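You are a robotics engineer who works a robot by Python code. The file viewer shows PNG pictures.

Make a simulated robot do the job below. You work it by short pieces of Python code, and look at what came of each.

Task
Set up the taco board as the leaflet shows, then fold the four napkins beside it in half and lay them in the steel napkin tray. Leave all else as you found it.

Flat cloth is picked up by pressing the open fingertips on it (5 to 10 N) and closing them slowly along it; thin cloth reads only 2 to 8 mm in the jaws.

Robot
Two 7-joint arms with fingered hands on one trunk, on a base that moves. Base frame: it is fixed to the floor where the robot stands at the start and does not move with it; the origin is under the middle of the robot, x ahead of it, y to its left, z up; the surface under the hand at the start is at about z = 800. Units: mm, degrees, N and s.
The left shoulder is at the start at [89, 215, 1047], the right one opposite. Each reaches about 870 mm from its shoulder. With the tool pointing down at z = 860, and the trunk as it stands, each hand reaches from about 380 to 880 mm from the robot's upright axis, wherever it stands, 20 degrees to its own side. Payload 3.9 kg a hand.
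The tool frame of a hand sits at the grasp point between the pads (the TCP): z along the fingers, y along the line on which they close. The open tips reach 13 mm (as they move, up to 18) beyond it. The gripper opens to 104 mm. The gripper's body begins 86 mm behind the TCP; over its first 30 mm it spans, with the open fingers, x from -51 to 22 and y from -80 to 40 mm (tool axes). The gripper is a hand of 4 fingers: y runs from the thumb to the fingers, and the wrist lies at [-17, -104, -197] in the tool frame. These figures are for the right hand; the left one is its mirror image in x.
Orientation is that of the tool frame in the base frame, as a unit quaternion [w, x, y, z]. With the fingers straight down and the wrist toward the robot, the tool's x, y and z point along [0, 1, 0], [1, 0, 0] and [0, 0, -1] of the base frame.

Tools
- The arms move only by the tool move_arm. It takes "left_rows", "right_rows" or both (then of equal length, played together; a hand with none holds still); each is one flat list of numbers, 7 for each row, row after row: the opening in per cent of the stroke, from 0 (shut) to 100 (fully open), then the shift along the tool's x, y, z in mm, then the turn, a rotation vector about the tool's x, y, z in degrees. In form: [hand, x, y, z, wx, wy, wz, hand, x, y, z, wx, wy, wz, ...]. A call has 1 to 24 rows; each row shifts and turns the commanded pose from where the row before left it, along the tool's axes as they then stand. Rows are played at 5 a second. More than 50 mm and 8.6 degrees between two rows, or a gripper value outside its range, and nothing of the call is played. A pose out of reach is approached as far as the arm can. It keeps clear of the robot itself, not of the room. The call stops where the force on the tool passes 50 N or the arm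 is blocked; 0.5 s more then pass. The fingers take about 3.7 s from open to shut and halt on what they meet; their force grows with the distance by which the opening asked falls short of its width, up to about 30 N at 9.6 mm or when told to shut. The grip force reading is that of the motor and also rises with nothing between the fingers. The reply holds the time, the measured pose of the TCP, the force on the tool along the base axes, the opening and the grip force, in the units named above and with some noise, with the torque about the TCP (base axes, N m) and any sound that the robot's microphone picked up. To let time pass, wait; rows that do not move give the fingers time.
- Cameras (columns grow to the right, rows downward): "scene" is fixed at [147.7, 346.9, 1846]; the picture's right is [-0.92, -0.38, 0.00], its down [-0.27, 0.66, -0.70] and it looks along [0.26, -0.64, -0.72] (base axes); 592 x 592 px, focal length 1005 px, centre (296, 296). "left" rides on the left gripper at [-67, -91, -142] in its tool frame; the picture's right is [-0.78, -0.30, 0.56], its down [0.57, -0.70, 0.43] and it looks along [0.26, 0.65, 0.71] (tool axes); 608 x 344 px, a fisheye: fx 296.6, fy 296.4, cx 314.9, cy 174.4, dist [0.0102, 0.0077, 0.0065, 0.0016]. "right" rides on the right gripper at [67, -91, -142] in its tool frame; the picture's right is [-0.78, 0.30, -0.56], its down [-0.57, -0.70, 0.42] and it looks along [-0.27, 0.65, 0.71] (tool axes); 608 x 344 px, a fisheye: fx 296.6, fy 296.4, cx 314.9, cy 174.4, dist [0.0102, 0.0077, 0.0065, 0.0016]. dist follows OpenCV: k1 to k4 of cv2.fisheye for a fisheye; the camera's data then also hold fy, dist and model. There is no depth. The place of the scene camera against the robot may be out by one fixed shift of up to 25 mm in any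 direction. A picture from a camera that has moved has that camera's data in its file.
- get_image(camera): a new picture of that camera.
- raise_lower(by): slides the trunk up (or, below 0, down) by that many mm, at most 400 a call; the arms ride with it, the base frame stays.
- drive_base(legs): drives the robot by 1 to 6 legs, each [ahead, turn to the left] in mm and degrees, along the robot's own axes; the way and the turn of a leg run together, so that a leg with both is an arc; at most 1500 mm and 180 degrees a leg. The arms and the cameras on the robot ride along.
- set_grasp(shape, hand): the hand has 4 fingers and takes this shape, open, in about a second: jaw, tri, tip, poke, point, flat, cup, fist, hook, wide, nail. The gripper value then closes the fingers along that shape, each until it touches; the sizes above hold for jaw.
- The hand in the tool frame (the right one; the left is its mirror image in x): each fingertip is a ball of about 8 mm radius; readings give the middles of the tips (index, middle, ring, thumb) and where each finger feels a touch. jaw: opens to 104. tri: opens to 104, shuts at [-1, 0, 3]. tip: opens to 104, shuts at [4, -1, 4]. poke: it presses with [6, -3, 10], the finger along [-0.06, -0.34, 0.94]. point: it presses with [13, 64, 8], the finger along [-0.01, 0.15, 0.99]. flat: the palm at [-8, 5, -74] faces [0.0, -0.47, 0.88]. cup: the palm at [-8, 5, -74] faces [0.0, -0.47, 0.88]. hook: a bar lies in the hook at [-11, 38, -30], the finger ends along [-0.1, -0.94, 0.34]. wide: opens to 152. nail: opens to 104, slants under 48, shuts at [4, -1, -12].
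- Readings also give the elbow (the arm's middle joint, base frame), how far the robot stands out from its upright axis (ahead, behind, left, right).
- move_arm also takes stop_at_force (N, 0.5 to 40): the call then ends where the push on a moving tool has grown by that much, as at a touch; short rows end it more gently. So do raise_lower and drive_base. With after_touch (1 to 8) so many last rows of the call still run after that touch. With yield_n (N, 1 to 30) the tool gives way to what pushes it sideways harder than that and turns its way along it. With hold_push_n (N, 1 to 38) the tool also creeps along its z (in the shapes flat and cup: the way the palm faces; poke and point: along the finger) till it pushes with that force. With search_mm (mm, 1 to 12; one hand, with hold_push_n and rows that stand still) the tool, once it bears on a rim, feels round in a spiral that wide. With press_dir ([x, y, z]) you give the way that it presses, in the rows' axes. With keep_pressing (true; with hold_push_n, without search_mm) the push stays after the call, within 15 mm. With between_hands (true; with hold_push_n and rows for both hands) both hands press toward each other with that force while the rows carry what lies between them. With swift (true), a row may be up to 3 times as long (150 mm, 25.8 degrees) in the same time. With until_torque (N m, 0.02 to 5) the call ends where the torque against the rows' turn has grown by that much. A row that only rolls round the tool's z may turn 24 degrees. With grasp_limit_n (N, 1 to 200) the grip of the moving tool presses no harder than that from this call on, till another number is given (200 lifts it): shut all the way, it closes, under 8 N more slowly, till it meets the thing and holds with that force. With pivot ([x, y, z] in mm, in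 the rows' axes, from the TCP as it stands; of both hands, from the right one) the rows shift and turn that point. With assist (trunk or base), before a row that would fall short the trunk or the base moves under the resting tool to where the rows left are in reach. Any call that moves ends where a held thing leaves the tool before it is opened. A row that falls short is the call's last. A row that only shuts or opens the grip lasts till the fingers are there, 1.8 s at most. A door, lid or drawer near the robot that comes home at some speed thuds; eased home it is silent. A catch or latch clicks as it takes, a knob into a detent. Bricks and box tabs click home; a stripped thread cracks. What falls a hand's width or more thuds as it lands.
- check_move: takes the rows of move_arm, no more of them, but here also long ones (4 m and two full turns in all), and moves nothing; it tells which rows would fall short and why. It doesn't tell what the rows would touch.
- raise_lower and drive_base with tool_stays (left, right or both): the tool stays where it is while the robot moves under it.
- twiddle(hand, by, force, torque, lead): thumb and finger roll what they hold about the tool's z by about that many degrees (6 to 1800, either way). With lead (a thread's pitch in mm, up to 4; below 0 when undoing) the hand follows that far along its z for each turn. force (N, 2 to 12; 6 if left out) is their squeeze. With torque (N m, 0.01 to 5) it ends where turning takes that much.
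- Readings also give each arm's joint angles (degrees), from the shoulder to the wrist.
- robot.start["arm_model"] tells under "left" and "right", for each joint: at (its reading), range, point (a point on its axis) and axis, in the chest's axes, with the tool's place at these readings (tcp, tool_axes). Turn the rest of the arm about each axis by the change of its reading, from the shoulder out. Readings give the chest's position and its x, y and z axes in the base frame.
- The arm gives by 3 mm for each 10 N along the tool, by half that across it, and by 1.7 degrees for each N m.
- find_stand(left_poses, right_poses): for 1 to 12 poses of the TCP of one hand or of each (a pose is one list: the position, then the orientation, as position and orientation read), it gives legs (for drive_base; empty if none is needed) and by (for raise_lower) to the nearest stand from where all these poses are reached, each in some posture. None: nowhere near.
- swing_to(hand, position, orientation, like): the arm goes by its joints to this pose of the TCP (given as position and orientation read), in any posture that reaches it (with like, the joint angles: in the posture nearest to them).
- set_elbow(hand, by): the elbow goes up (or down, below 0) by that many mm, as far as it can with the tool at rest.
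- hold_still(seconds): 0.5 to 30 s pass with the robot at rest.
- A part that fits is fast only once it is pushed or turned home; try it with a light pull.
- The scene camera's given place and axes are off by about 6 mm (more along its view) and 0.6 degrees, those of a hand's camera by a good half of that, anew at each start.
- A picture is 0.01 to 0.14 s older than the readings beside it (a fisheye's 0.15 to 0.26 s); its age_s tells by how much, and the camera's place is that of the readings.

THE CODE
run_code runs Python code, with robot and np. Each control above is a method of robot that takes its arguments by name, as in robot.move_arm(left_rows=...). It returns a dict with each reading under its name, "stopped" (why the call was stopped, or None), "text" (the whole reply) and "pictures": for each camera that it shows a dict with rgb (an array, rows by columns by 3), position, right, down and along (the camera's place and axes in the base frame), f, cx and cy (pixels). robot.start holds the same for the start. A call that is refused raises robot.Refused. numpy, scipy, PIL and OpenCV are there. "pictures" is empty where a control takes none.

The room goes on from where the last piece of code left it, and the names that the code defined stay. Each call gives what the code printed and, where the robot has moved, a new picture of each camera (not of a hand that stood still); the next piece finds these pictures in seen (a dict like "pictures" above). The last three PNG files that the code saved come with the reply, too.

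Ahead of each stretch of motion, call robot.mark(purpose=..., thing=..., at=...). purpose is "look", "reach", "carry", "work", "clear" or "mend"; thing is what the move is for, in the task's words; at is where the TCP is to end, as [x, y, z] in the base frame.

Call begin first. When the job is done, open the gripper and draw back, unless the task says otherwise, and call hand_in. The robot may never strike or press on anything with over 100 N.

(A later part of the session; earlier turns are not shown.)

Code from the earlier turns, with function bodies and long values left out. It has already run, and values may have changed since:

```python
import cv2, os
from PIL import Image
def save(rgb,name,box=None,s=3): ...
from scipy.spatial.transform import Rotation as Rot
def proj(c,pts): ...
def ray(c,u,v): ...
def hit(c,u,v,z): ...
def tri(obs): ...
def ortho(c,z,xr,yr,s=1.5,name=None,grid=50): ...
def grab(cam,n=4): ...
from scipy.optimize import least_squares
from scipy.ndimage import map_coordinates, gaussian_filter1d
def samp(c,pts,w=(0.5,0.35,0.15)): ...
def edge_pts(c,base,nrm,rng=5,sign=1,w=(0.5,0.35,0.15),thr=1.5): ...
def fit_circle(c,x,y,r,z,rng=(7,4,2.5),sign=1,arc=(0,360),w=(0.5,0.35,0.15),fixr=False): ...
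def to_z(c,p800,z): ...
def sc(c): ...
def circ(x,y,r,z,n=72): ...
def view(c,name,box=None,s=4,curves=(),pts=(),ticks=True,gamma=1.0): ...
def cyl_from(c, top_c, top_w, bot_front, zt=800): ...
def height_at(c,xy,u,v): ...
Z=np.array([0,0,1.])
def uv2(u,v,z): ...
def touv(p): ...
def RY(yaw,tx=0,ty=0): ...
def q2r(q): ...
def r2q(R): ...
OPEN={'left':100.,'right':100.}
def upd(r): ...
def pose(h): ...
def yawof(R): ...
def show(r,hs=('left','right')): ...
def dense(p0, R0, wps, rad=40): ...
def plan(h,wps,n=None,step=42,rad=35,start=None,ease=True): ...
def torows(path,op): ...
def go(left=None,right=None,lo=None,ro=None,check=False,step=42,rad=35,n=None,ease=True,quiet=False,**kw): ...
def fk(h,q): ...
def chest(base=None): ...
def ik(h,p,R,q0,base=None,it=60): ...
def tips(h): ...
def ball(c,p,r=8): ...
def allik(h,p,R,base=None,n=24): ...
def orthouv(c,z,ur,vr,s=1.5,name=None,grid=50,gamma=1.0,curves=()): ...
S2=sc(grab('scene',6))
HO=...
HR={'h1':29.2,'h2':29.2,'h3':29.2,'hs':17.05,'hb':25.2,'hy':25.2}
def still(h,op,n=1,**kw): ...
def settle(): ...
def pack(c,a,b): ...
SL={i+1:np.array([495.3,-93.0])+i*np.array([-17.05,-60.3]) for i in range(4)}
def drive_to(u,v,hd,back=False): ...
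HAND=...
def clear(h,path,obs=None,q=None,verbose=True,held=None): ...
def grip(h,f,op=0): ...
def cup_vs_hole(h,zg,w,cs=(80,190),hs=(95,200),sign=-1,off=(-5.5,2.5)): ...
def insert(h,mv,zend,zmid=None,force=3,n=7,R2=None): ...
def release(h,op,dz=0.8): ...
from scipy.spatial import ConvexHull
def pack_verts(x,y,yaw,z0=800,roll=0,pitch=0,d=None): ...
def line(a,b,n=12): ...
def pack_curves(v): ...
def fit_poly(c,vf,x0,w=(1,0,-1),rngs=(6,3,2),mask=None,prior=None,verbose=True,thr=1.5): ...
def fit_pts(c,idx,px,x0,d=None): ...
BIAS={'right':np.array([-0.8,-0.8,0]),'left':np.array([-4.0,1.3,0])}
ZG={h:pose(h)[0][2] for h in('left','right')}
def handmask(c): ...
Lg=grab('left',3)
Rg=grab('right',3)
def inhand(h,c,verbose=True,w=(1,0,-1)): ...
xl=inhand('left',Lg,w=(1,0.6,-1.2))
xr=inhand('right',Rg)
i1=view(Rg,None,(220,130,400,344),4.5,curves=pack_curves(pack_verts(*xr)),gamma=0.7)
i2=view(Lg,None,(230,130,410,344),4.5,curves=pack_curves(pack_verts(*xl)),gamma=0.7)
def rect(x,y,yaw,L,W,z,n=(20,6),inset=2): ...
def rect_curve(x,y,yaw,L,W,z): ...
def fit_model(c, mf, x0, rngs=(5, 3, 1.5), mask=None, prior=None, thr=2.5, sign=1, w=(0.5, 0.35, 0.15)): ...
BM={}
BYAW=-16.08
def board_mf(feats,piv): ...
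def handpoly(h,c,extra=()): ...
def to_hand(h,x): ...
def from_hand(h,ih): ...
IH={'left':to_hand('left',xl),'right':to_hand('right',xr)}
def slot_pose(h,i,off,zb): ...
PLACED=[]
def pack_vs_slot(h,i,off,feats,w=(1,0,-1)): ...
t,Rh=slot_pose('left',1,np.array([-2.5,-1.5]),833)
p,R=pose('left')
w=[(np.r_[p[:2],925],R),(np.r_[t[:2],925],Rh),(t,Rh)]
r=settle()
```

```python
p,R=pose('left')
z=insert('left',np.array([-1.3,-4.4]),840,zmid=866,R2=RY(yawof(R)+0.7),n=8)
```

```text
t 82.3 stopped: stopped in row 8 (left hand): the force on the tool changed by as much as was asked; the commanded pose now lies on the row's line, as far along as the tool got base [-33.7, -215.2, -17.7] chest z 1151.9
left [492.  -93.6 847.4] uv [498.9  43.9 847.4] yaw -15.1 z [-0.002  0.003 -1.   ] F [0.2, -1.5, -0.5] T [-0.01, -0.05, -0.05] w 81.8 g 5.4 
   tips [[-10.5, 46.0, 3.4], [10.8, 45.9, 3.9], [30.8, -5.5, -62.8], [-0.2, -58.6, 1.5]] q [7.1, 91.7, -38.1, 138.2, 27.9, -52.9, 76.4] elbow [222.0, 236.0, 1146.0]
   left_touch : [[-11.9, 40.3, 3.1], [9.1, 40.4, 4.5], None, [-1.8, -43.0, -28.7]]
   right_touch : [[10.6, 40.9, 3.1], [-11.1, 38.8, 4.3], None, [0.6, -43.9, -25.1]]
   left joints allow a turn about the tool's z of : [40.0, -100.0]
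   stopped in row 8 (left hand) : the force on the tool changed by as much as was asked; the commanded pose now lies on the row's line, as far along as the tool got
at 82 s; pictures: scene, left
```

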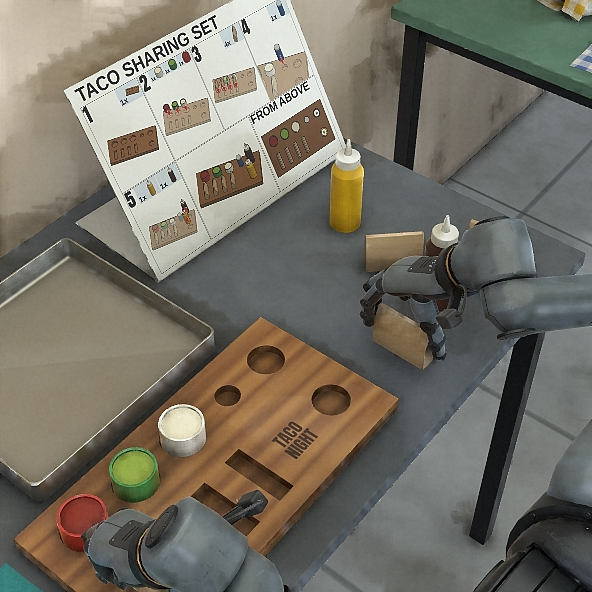

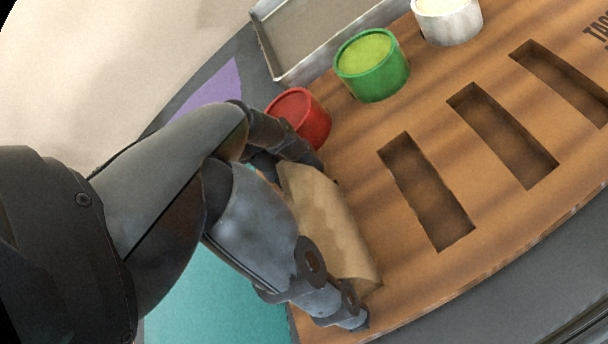

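```python
def spheres(h,p,R): return [(p+R.apply(np.array(c,float)*([-1,1,1] if h=='left' else 1)),r,n) for c,r,n in HAND]
def hands_gap(pl,pr):
    best=(999,)
    for i,((a,Ra),(b,Rb)) in enumerate(zip(pl,pr)):
        for c1,r1,n1 in spheres('left',a,Ra):
            for c2,r2,n2 in spheres('right',b,Rb):
                d=np.linalg.norm(c1-c2)-r1-r2
                if d<best[0]: best=(round(d),i,n1,n2)
    return best
robot.mark(purpose='clear',thing='taco pack',at=uv2(560,300,960).tolist())
def release_pack(h):
    r=upd(robot.move_arm(**{h+'_rows':[0,0,0,0.8,0,0,0, 100,0,0,0,0,0,0, 100,0,-2,0,0,0,0]})); OPEN[h]=100.; return r
r=release_pack('left'); show(r,('left',)); PLACED=[1]
p,R=pose('left'); wl=[(p+[0,0,70],R),(uv2(560,300,960),RY(-16))]
t,Rh=slot_pose('right',2,np.array([-6.5,1.0]),833); p,R=pose('right')
wr=[(np.r_[p[:2],900],R),(np.r_[t[:2],900],Rh),(t,Rh)]
n=max(len(plan('left',wl,step=38)),len(plan('right',wr,step=38)))-1
gap=hands_gap(plan('left',wl,n=n),plan('right',wr,n=n)); print(n,gap)
clear('right',plan('right',wr)); 
assert gap[0]>40
robot.mark(purpose='carry',thing='taco pack',at=[*t[:2],846])
r=go(left=wl,right=wr,n=n,quiet=True); r=settle(); show(r)
mv,dy,b=pack_vs_slot('right',2,np.array([-6.5,1.0]),[2,3,4,'hs','hy'])
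```

```text
t 84.6 stopped: None base [-33.7, -215.2, -17.6] chest z 1151.9
left [490.1 -93.  846.7] uv [496.9  44.  846.7] yaw -15.1 z [-0.002  0.003 -1.   ] F [-1.1, 0.8, 0.4] T [0.0, -0.01, -0.01] w 95.1 g 0.0 
   tips [[-11.5, 59.6, 2.2], [10.8, 60.3, 4.4], [29.8, -6.5, -54.8], [0.0, -60.6, 1.3]] q [6.7, 91.9, -38.1, 138.4, 27.6, -52.9, 76.7] elbow [220.9, 236.9, 1146.0]
   left_touch : [None, None, None, [-1.8, -41.7, -28.1]]
   right_touch : [[10.3, 40.1, 4.0], [-11.3, 38.6, 3.5], None, [0.9, -43.8, -25.0]]
   left joints allow a turn about the tool's z of : [40.0, -100.0]
14 (146, 12, 'cam', 'cam')
margin 3 err 0.0 q [ 87.   7. -91.  94.  47. -84. 110.] {}
t 88.4 stopped: None base [-33.7, -215.2, -17.7] chest z 1151.1
left [620.1 136.8 959.4] uv [559.4 300.5 959.4] yaw -16.1 z [-0.006  0.001 -1.   ] F [0.0, 0.0, -0.4] T [-0.01, -0.03, 0.02] w 101.5 g 0.1 
   tips [[-11.5, 59.6, 2.2], [10.8, 60.3, 4.4], [29.8, -6.5, -54.8], [0.0, -60.6, 1.3]] q [8.1, 119.6, -29.1, 106.2, 109.6, -28.3, 8.9] elbow [198.0, 211.9, 1284.9]
right [ 476.9 -152.6  866. ] uv [500.4 -17.  866. ] yaw -16.1 z [-0.002 -0.001 -1.   ] F [-0.5, -0.2, -2.2] T [0.02, -0.09, 0.01] w 88.8 g 4.7 
   tips [[11.8, 44.6, 4.0], [-11.4, 46.0, 4.1], [-29.6, -5.8, -63.6], [0.3, -60.1, 1.1]] q [65.4, 1.3, -76.5, 89.7, 25.5, -95.3, 94.1] elbow [241.0, -461.9, 1029.8]
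   left_mean force : [0.0, 0.0, -0.36]
   right_mean force : [-0.36, 0.1, -2.2]
   right_touch : [[10.0, 39.6, 3.3], [-11.1, 39.8, 4.1], None, [1.3, -44.2, -25.5]]
board [-7.7  0.3  0.1 -0.2] 25 0.97 pack [ 472.  -151.6  -16.   833.     1.6   -0.9]
move [-1.9 -1.9] turn 0.0 bottom over board 9.2
at 88 s; pictures: scene, right, left, a.png
```

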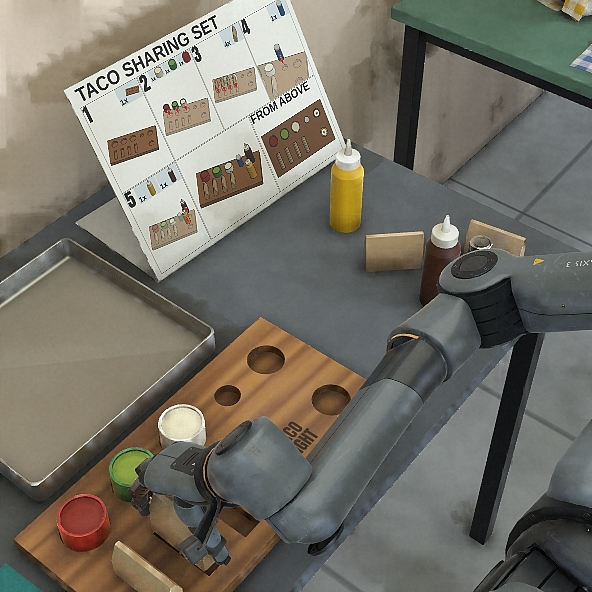

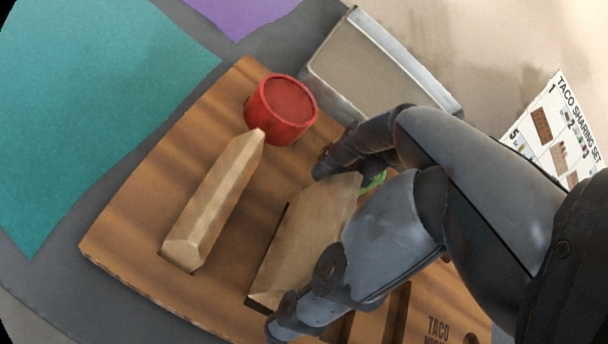

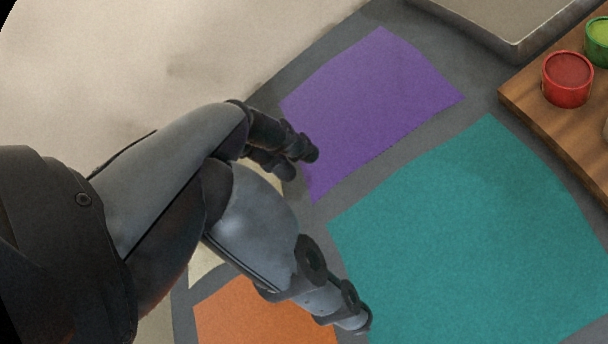

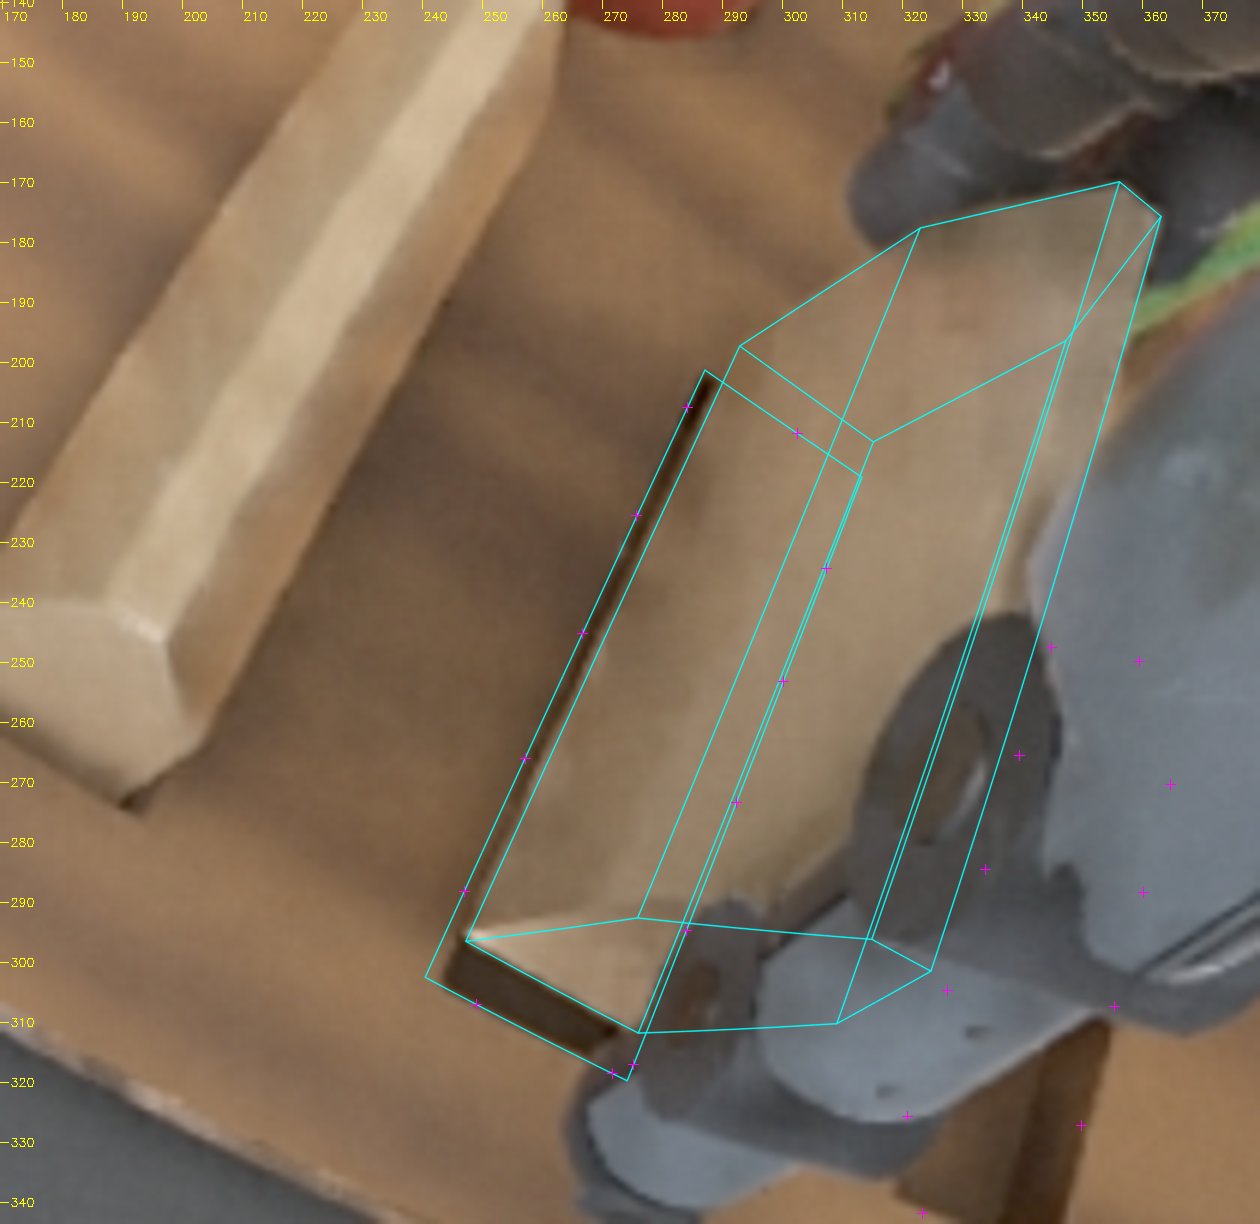

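```python
c=grab('right',3)
def slot_from(c,far,near,h='right'):
    a=hit(c,*far,824); b=hit(c,*near,824); e=(a-b)/np.linalg.norm(a-b); f=np.cross(Z,e)*(1 if h=='right' else -1)
    return (a+b)/2-13.1*f,np.degrees(np.arctan2(e[1],e[0])),np.linalg.norm(a-b)
sc_,sy,sl=slot_from(c,(287,201.5),(243.3,302.8)); x=from_hand('right',IH['right']); v=pack_verts(*x); bot=v[[0,1,6,7]].mean(0)
print(sc_.round(1),round(sy,1),round(sl,1),'pack bottom',bot.round(1),'move',(sc_-bot)[:2].round(1))
i1=view(c,None,(225,185,315,330),7,gamma=0.8); i2=view(c,None,(225,185,315,330),7,gamma=0.8,curves=[rect_curve(*sc_[:2],sy,86.5,26.2,824)]+pack_curves(v))
Image.fromarray(np.hstack([i1,i2])).save('a.png')
S7=sc(grab('scene',4))
view(S7,'b.png',(100,480,250,592),8,curves=[rect_curve(*BM[2][:2],BYAW,86.5,26.2,824)])
```

```text
[ 470.9 -153.9  824. ] -14.8 85.5 pack bottom [ 472.7 -150.9  833. ] move [-1.8 -3. ]
at 88 s; pictures: a.png, b.png
```

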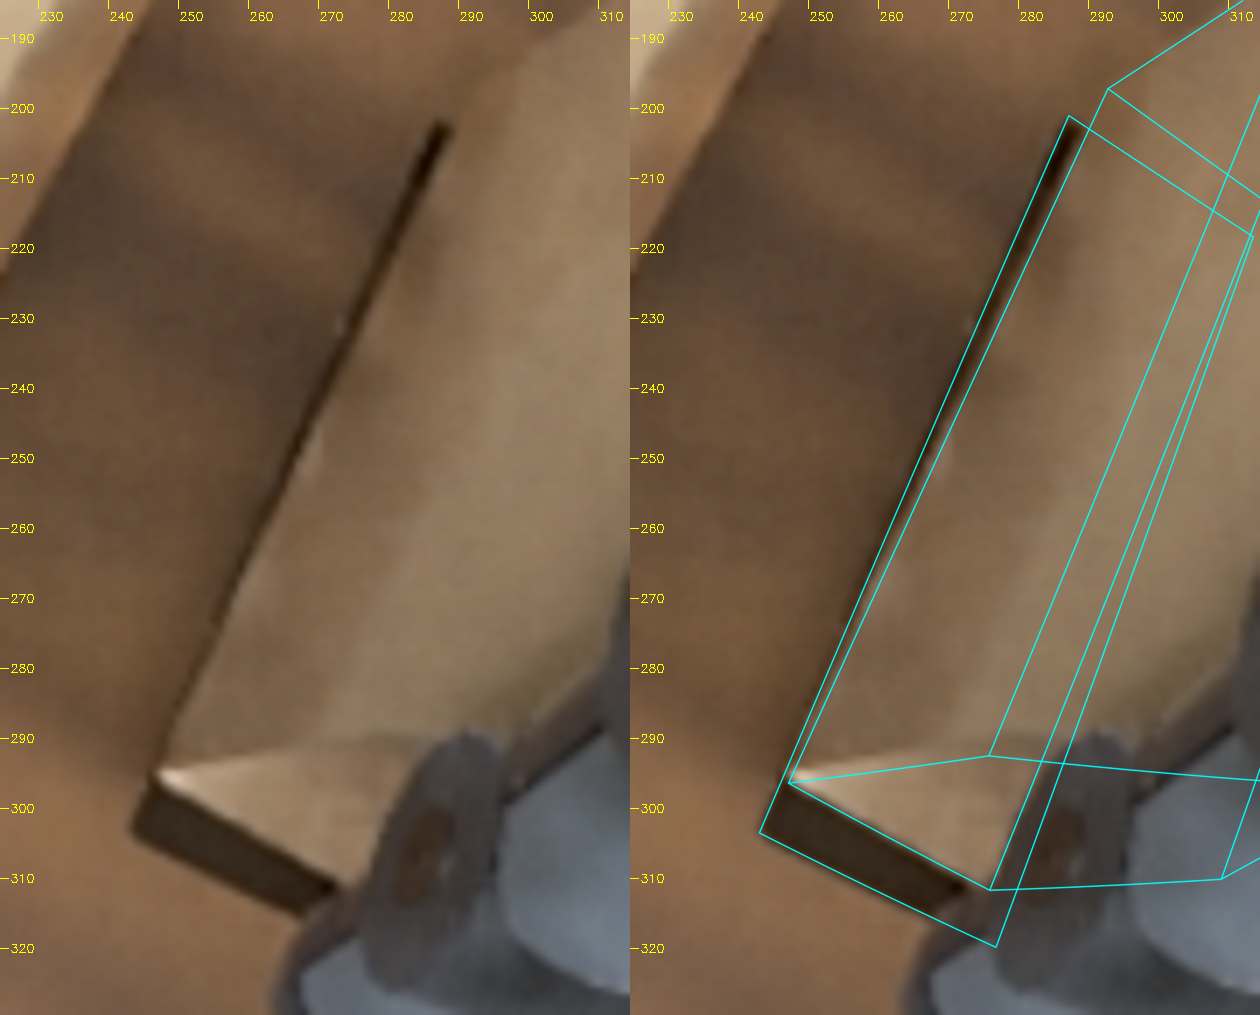

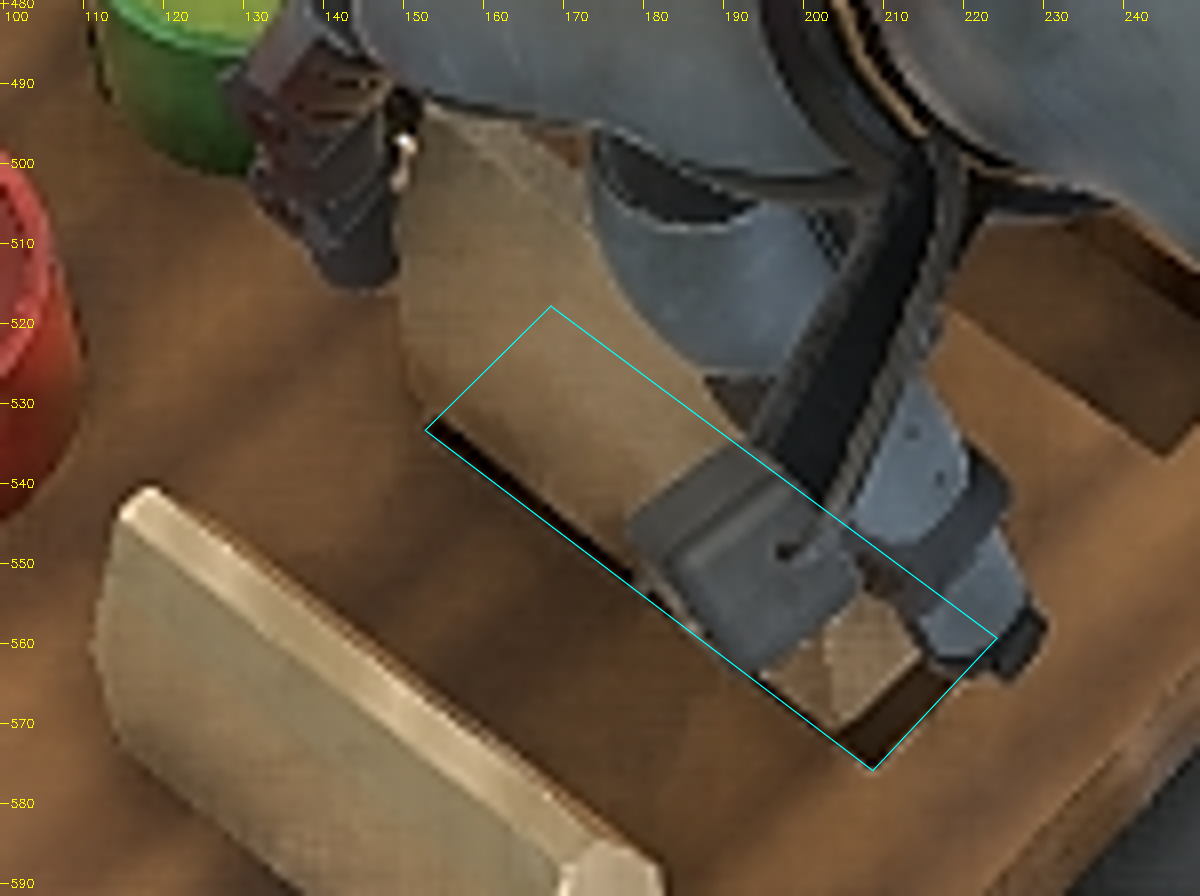

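```python
p,R=pose('right')
z=insert('right',np.array([-1.8,-3.0]),840,zmid=863,R2=RY(yawof(R)+1.2),n=8)
pB=np.array([417.1-2.5,-703.7+4.5]); 
for ty in (0,-12,12):
    print(ty, RY(28,0,ty).apply([67,-91,-142]).round(0))
    clear('right',[(np.r_[pB,z],RY(28,0,ty)) for z in(1000,950,900,870,836)],q=[30,55,-30,105,45,-75,10])
pD=np.array([282-2.,-770.5+4.5])
clear('right',[(np.r_[pD,z],RY(-7)) for z in(1000,950,900,870,836)],q=[30,55,-30,105,45,-75,10])
```

```text
t 89.8 stopped: stopped in row 4 (right hand): the force on the tool changed by as much as was asked; the commanded pose now lies on the row's line, as far along as the tool got base [-33.7, -215.2, -17.6] chest z 1151.1
right [ 475.2 -155.1  860.4] uv [499.5 -19.9 860.4] yaw -15.1 z [-0.002 -0.001 -1.   ] F [-0.3, 0.3, -1.1] T [-0.03, -0.04, -0.01] w 88.8 g 5.0 
   tips [[11.8, 44.6, 4.0], [-11.4, 46.0, 4.1], [-29.6, -5.8, -63.6], [0.3, -60.1, 1.1]] q [64.6, 2.1, -77.1, 90.5, 24.9, -94.4, 93.5] elbow [239.0, -467.1, 1025.9]
   right_touch : [[10.0, 40.0, 3.7], [-11.2, 40.6, 3.3], None, [1.5, -44.0, -25.1]]
   right joints allow a turn about the tool's z of : [40.0, -150.0]
   stopped in row 4 (right hand) : the force on the tool changed by as much as was asked; the commanded pose now lies on the row's line, as far along as the tool got
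0 [-112.   16.  142.]
margin 37 err 0.0 q [ 18.  63. -18. 102.  80. -61. -24.] {'brown': (15, 'cam'), 'browncap': (29, 'cam'), 'brownsh': (25, 'thumbbase'), 'yellow': (49, 'ring'), 'yellowcap': (37, 'ring'), 'yellowsh': (32, 'ring'), 'shaker': (41, 'thumb')}
-12 [-125.   41.  125.]
margin 28 err 0.0 q [ 12.  64. -19. 110.  64. -54. -19.] {'brown': (13, 'heel'), 'browncap': (14, 'palm'), 'brownsh': (11, 'thumbbase'), 'yellowsh': (45, 'ring'), 'shaker': (37, 'thumb')}
12 [-97. -11. 153.]
margin 31 err 0.0 q [ 24.  61. -19.  91.  92. -68. -28.] {'brown': (31, 'cam'), 'browncap': (41, 'thumbtip'), 'brownsh': (36, 'thumbtip'), 'yellow': (37, 'ring'), 'yellowcap': (25, 'ring'), 'yellowsh': (20, 'ring'), 'shaker': (42, 'thumbtip')}
margin 17 err 0.0 q [-21.  59.  10. 122.  57. -58.   7.] {'shaker': (30, 'idx')}
at 90 s; pictures: scene, right
```

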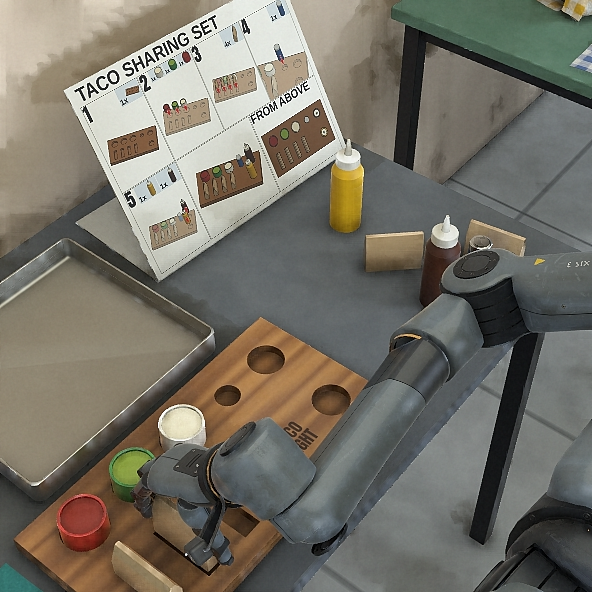

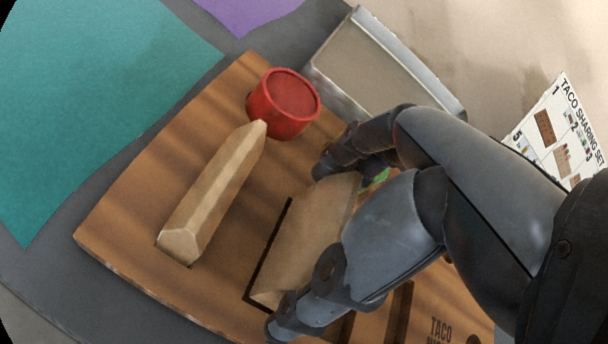

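```python
settle(); c=grab('right',3); S7=sc(grab('scene',4))
x=from_hand('right',IH['right']); v=pack_verts(*x)
i1=view(c,None,(225,185,315,330),7,gamma=0.8); i2=view(c,None,(225,185,315,330),7,gamma=0.8,curves=pack_curves(v))
Image.fromarray(np.hstack([i1,i2])).save('a.png')
view(S7,'b.png',(130,500,240,592),10,curves=[rect_curve(*BM[2][:2],BYAW,86.5,26.2,824)])
```

```text
at 90 s; pictures: scene, a.png, b.png
```

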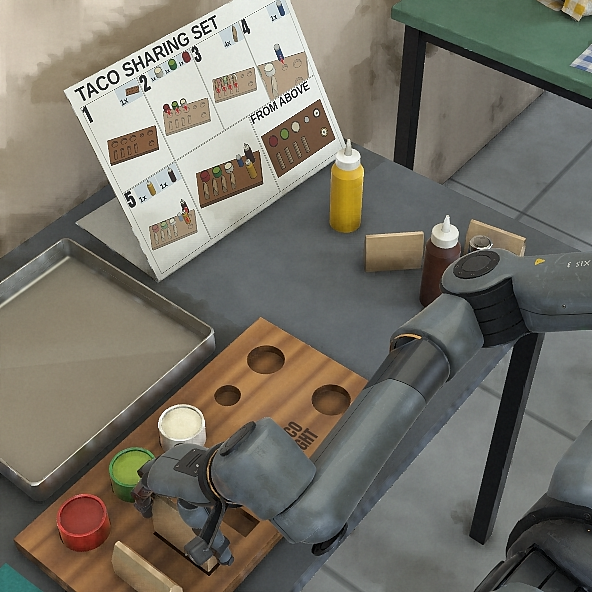

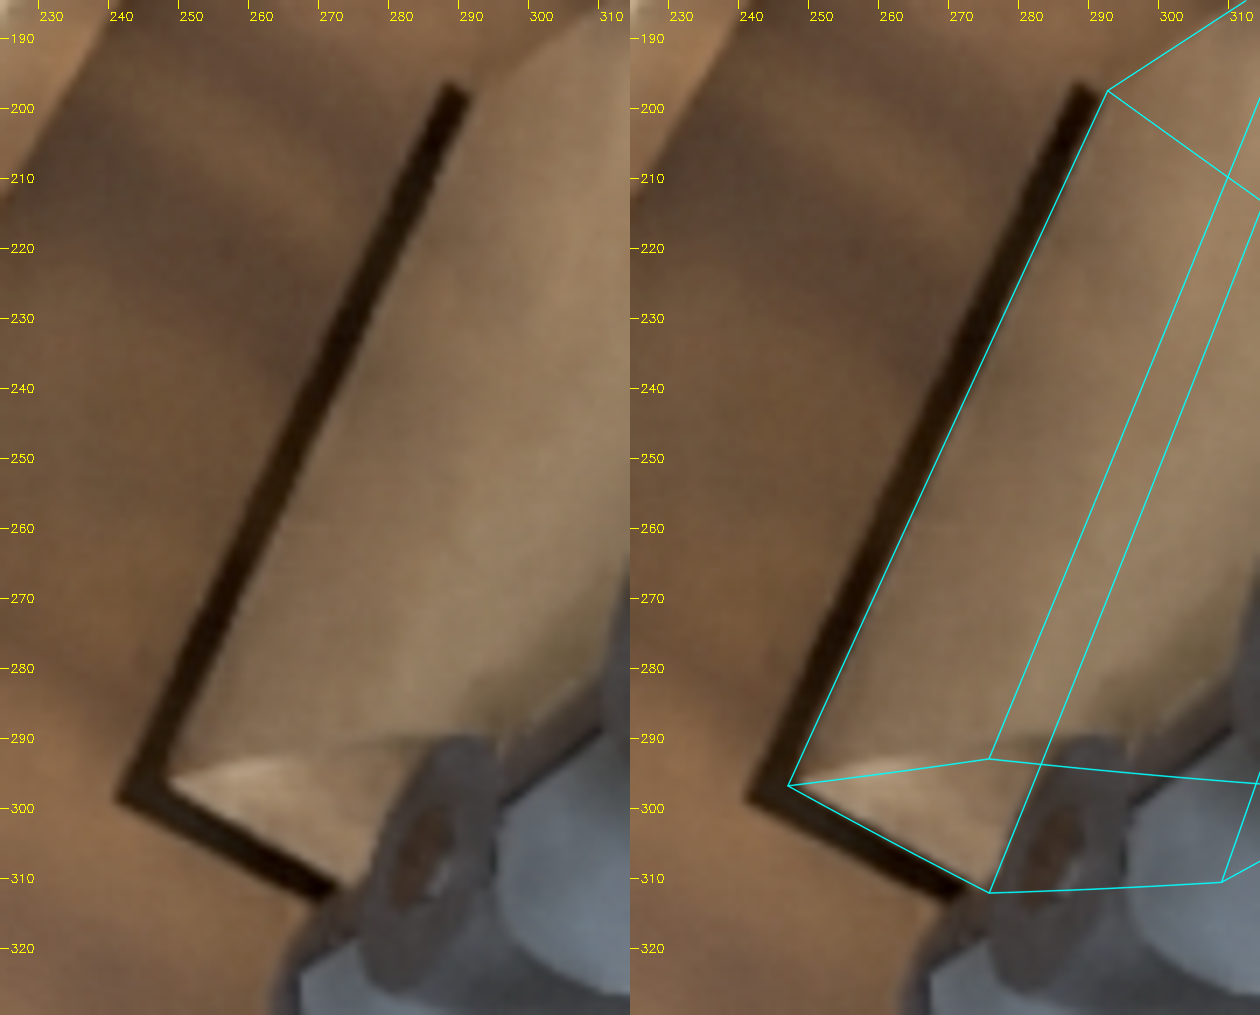

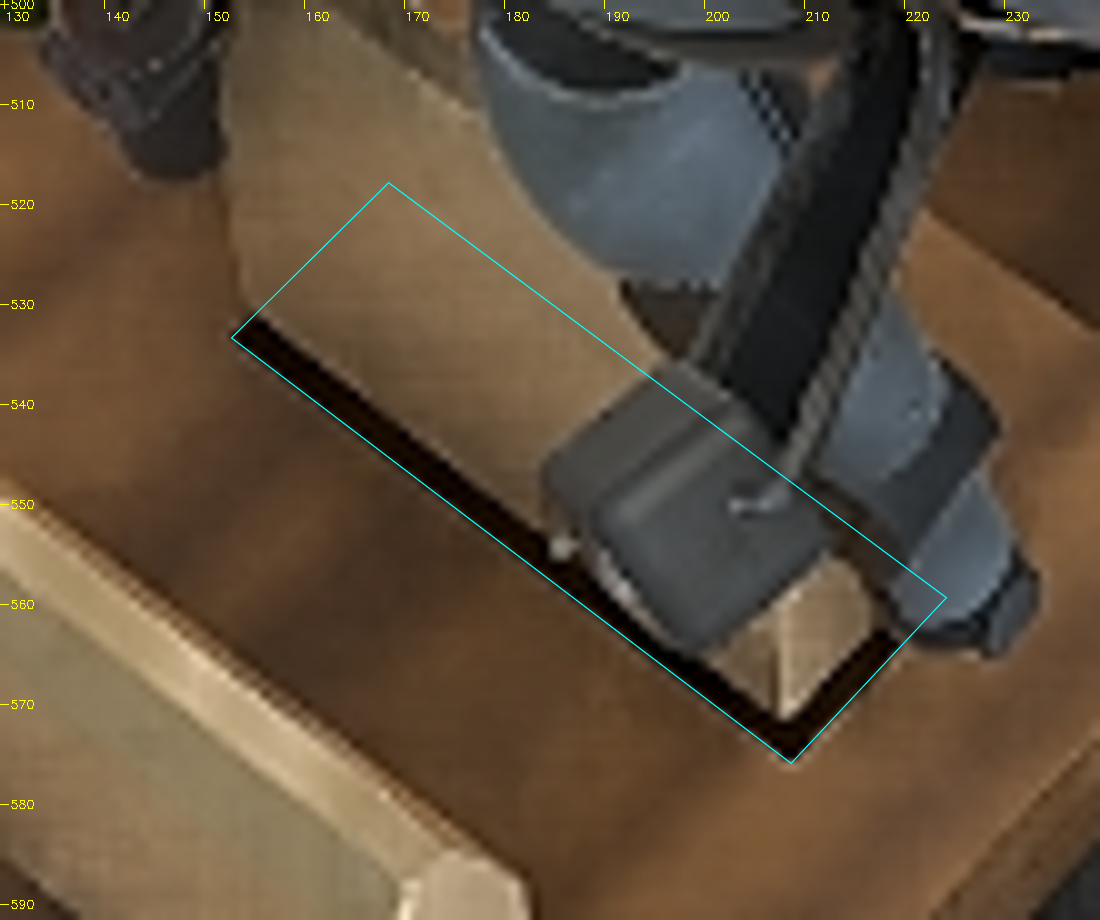

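```python
r=upd(robot.move_arm(right_rows=[0,1.3,-1.2,0,0,0,0]+[0,0,0,3,0,0,0]*7,stop_at_force=3)); show(r,('right',))
```

```text
t 92.4 stopped: stopped in row 8 (right hand): the force on the tool changed by as much as was asked; the commanded pose now lies on the row's line, as far along as the tool got base [-33.7, -215.2, -17.7] chest z 1151.1
right [ 474.  -154.1  846.7] uv [498.  -19.2 846.7] yaw -15.1 z [-0.002 -0.001 -1.   ] F [0.2, 0.6, -1.5] T [-0.03, -0.08, 0.01] w 88.8 g 5.2 
   tips [[11.8, 44.6, 4.0], [-11.4, 46.0, 4.1], [-29.6, -5.8, -63.6], [0.3, -60.1, 1.1]] q [63.6, 1.7, -78.2, 89.3, 23.9, -93.2, 94.0] elbow [236.2, -466.0, 1021.1]
   right_touch : [[10.2, 40.3, 4.1], [-10.5, 39.8, 4.0], None, [0.6, -42.7, -24.6]]
   right joints allow a turn about the tool's z of : [30.0, -150.0]
   stopped in row 8 (right hand) : the force on the tool changed by as much as was asked; the commanded pose now lies on the row's line, as far along as the tool got
at 92 s; pictures: scene, right
```

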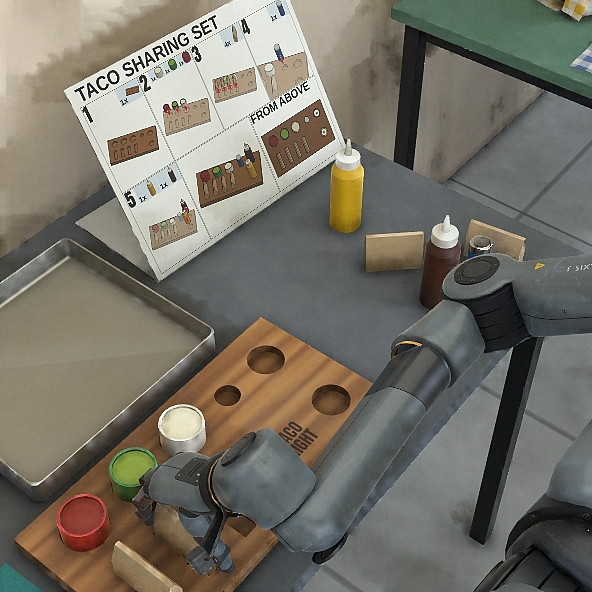

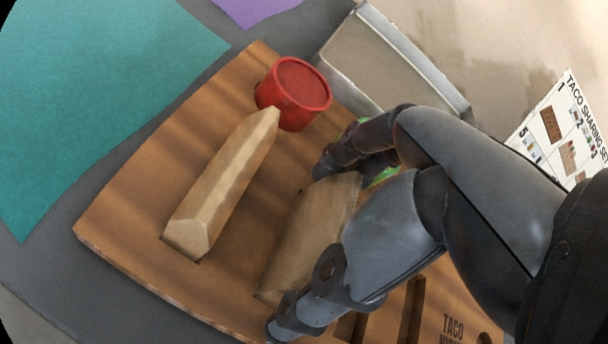

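```python
robot.mark(purpose='clear',thing='taco pack',at=[474,-154,910])
r=release_pack('right'); PLACED=[1,2]
def mingap(h,path,**kw):
    import io,contextlib,re
    f=io.StringIO()
    with contextlib.redirect_stdout(f): clear(h,path,**kw)
    s=f.getvalue(); print(s.strip()); g=[int(x) for x in re.findall(r"\((-?\d+), '",s)]
    return min(g) if g else 50
p,R=pose('right'); RB=RY(28)
w=[(p+[0,0,70],R),((450,-480,985),RY(10)),((*(pB+[5,0]),990),RB),((*pB,950),RB),((*pB,895),RB)]
g=mingap('right',plan('right',w,step=15))
assert g>=20
robot.mark(purpose='reach',thing='taco pack',at=[*pB,834])
r=go(right=w,ro=100,quiet=True); r=settle(); show(r,('right',))
Rg=grab('right',3)
xB=fit_poly(Rg,lambda x:pack_verts(*x),[*pB,28],rngs=(7,4,2,1.5))
view(Rg,'a.png',(100,130,400,344),4.5,curves=pack_curves(pack_verts(*xB)),gamma=0.8)
```

```text
margin 13 err 0.0 q [ 46.  88. -54. 107. 104. -44. -23.] {'brown': (31, 'thumbtip'), 'browncap': (36, 'thumb'), 'brownsh': (36, 'thumbtip'), 'yellow': (49, 'ring'), 'yellowcap': (42, 'ring'), 'shaker': (44, 'thumbtip')}
t 100.1 stopped: None base [-33.7, -215.2, -17.7] chest z 1151.5
right [ 413.8 -699.5  894. ] uv [ 588.6 -560.4  894. ] yaw 28.0 z [ 0.004 -0.    -1.   ] F [-0.5, 0.1, -0.7] T [0.02, -0.11, -0.03] w 95.9 g 0.1 
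   tips [[11.9, 59.2, 2.5], [-11.1, 59.9, 4.6], [-29.2, -6.5, -53.8], [0.3, -60.1, 1.1]] q [26.2, 77.9, -27.5, 106.0, 92.7, -55.1, -20.7] elbow [-23.1, -741.1, 1106.0]
   left_mean force : [-0.36, 0.22, -0.21]
   right_mean force : [-0.31, 0.08, -0.37]
fit [ 416.6 -700.9   29. ] n 147 inl 0.95
at 102 s; pictures: scene, right, a.png
```

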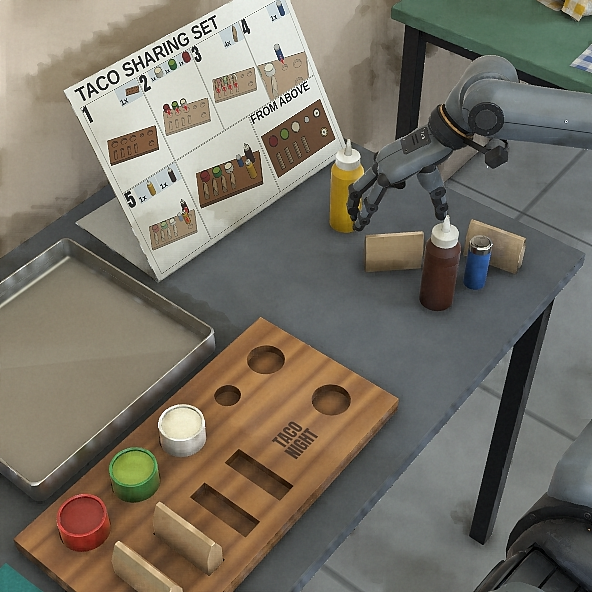

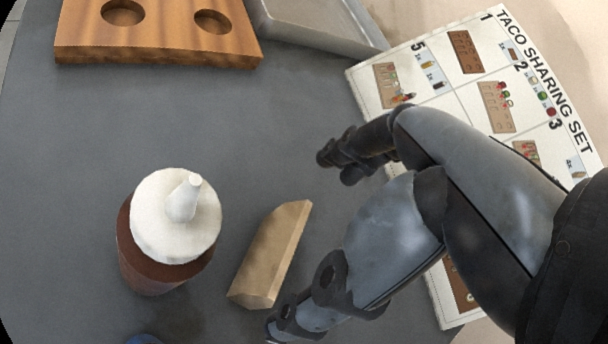

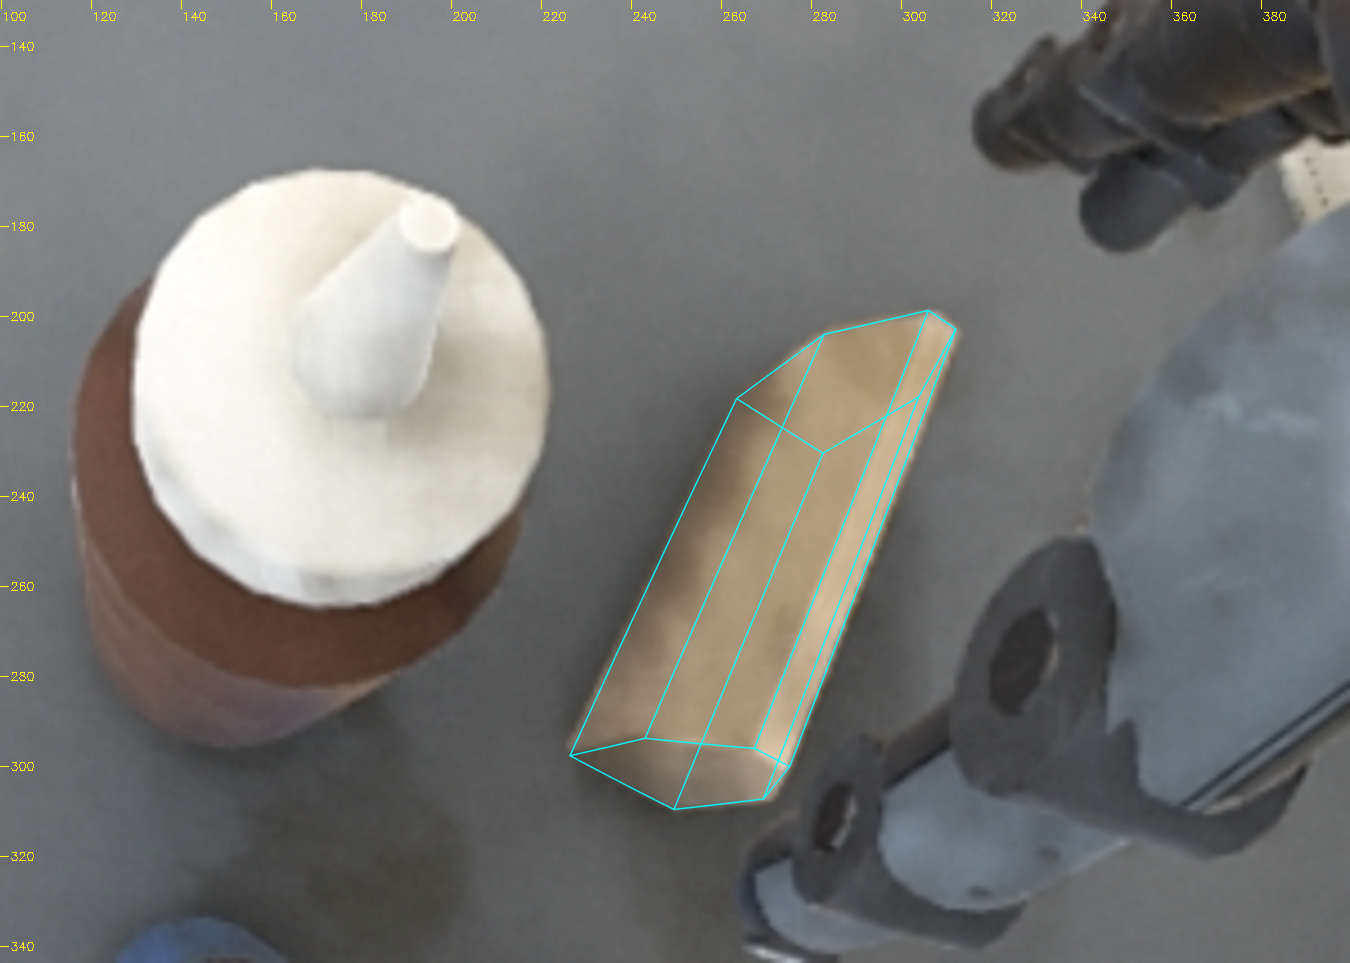

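```python
tipB=hit(Rg,195,180,961); qcap,_,g=fit_circle(Rg,*tipB[:2],17.5,931,rng=(4,2,1.5),sign=-1); print('tip',tipB.round(1),'cap',qcap.round(1),g)
RB=RY(xB[2]); tB=np.r_[xB[:2],834.5]-RB.apply(BIAS['right']+[0.2,0.5,0])
cam=tB+RB.apply([67,-91,-142]); print('cam',cam.round(0),np.linalg.norm(cam-tipB).round(1))
assert np.linalg.norm(cam-tipB)>35
r=go(right=[(tB+[0,0,38],RB),(tB,RB)],n=6,rad=10,quiet=True,stop_at_force=6)
print(r['stopped'])
if not r['stopped']:
    r=grip('right',5); ZG['right']=pose('right')[0][2]
    if sum(t is not None for t in r['right_touch'])>=3:
        robot.mark(purpose='carry',thing='taco pack',at=[*SL[3],846])
        r=go(right=[(pose('right')[0]+[0,0,25],pose('right')[1])],n=3,quiet=True); r=settle(); show(r,('right',))
        Rg=grab('right',3); xr=inhand('right',Rg); IH['right']=to_hand('right',xr); print(IH['right'][0])
        view(Rg,'a.png',(220,130,400,344),4.5,curves=pack_curves(pack_verts(*xr)),gamma=0.7)
```

```text
tip [ 335.5 -660.5  961. ] cap [ 335.4 -659.9   18.1] 1.0
cam [ 305. -686.  976.] 42.9
None
t 109.0 stopped: None base [-33.7, -215.2, -17.7] chest z 1151.5
right [ 416.2 -700.   834.3] uv [ 591.1 -560.2  834.3] yaw 29.0 z [ 0.004 -0.    -1.   ] F [-1.5, 0.0, 0.1] T [0.01, -0.13, -0.03] w 82.5 g 5.0 
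   tips [[11.4, 51.3, 4.6], [-11.2, 48.3, 4.1], [-29.7, -6.0, -62.4], [0.6, -47.8, 3.3]] q [24.4, 72.5, -31.2, 101.7, 89.0, -51.5, -25.1] elbow [-16.1, -734.9, 1077.0]
   left_mean force : [-0.36, 0.2, -0.26]
   right_mean force : [-1.56, 0.12, 0.04]
   right_touch : [None, [-11.4, 43.5, 3.5], None, [1.9, -39.8, -22.9]]
at 109 s; pictures: scene, right
```

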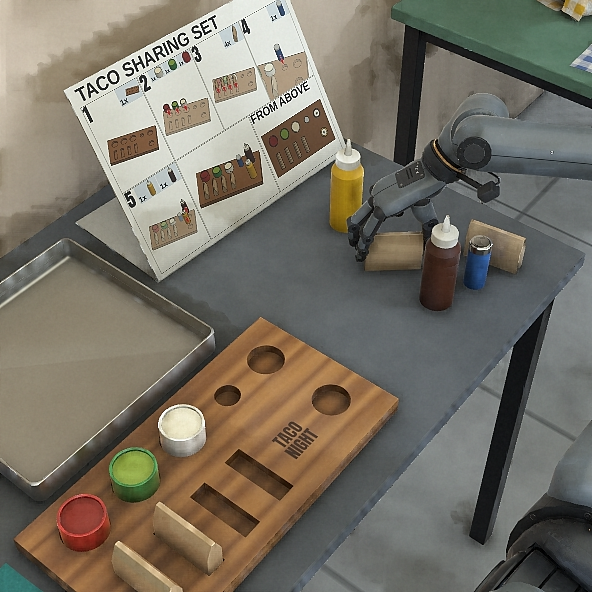

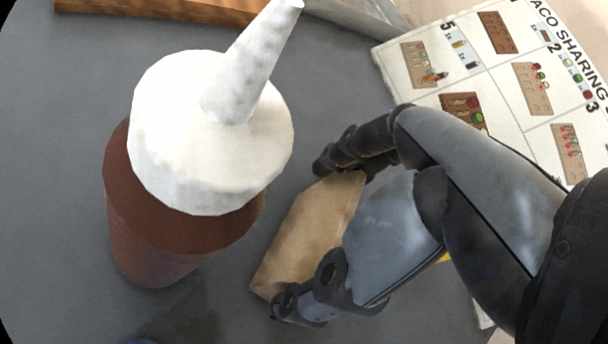

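```python
r=still('right',0,2,grasp_limit_n=6.5); r=settle(); show(r,('right',))
Rg=grab('right',3); view(Rg,'a.png',(220,130,400,344),5,curves=pack_curves(pack_verts(*xB)),gamma=0.7)
```

```text
t 110.2 stopped: None base [-33.7, -215.2, -17.7] chest z 1151.5
right [ 416.2 -700.   834.4] uv [ 591.1 -560.2  834.4] yaw 29.0 z [ 0.004 -0.    -1.   ] F [-1.5, 0.3, 0.0] T [-0.02, -0.12, -0.05] w 81.9 g 6.6 
   tips [[11.0, 49.3, 5.0], [-11.2, 48.3, 4.1], [-30.6, -4.8, -63.4], [0.1, -47.9, 3.3]] q [24.4, 72.5, -31.2, 101.7, 89.0, -51.5, -25.1] elbow [-16.1, -734.9, 1077.0]
   left_mean force : [-0.36, 0.21, -0.26]
   right_mean force : [-1.62, 0.13, 0.01]
   right_touch : [[6.2, 43.4, 2.1], [-10.8, 43.0, 3.6], None, [1.1, -40.1, -23.6]]
at 110 s; pictures: scene, a.png
```

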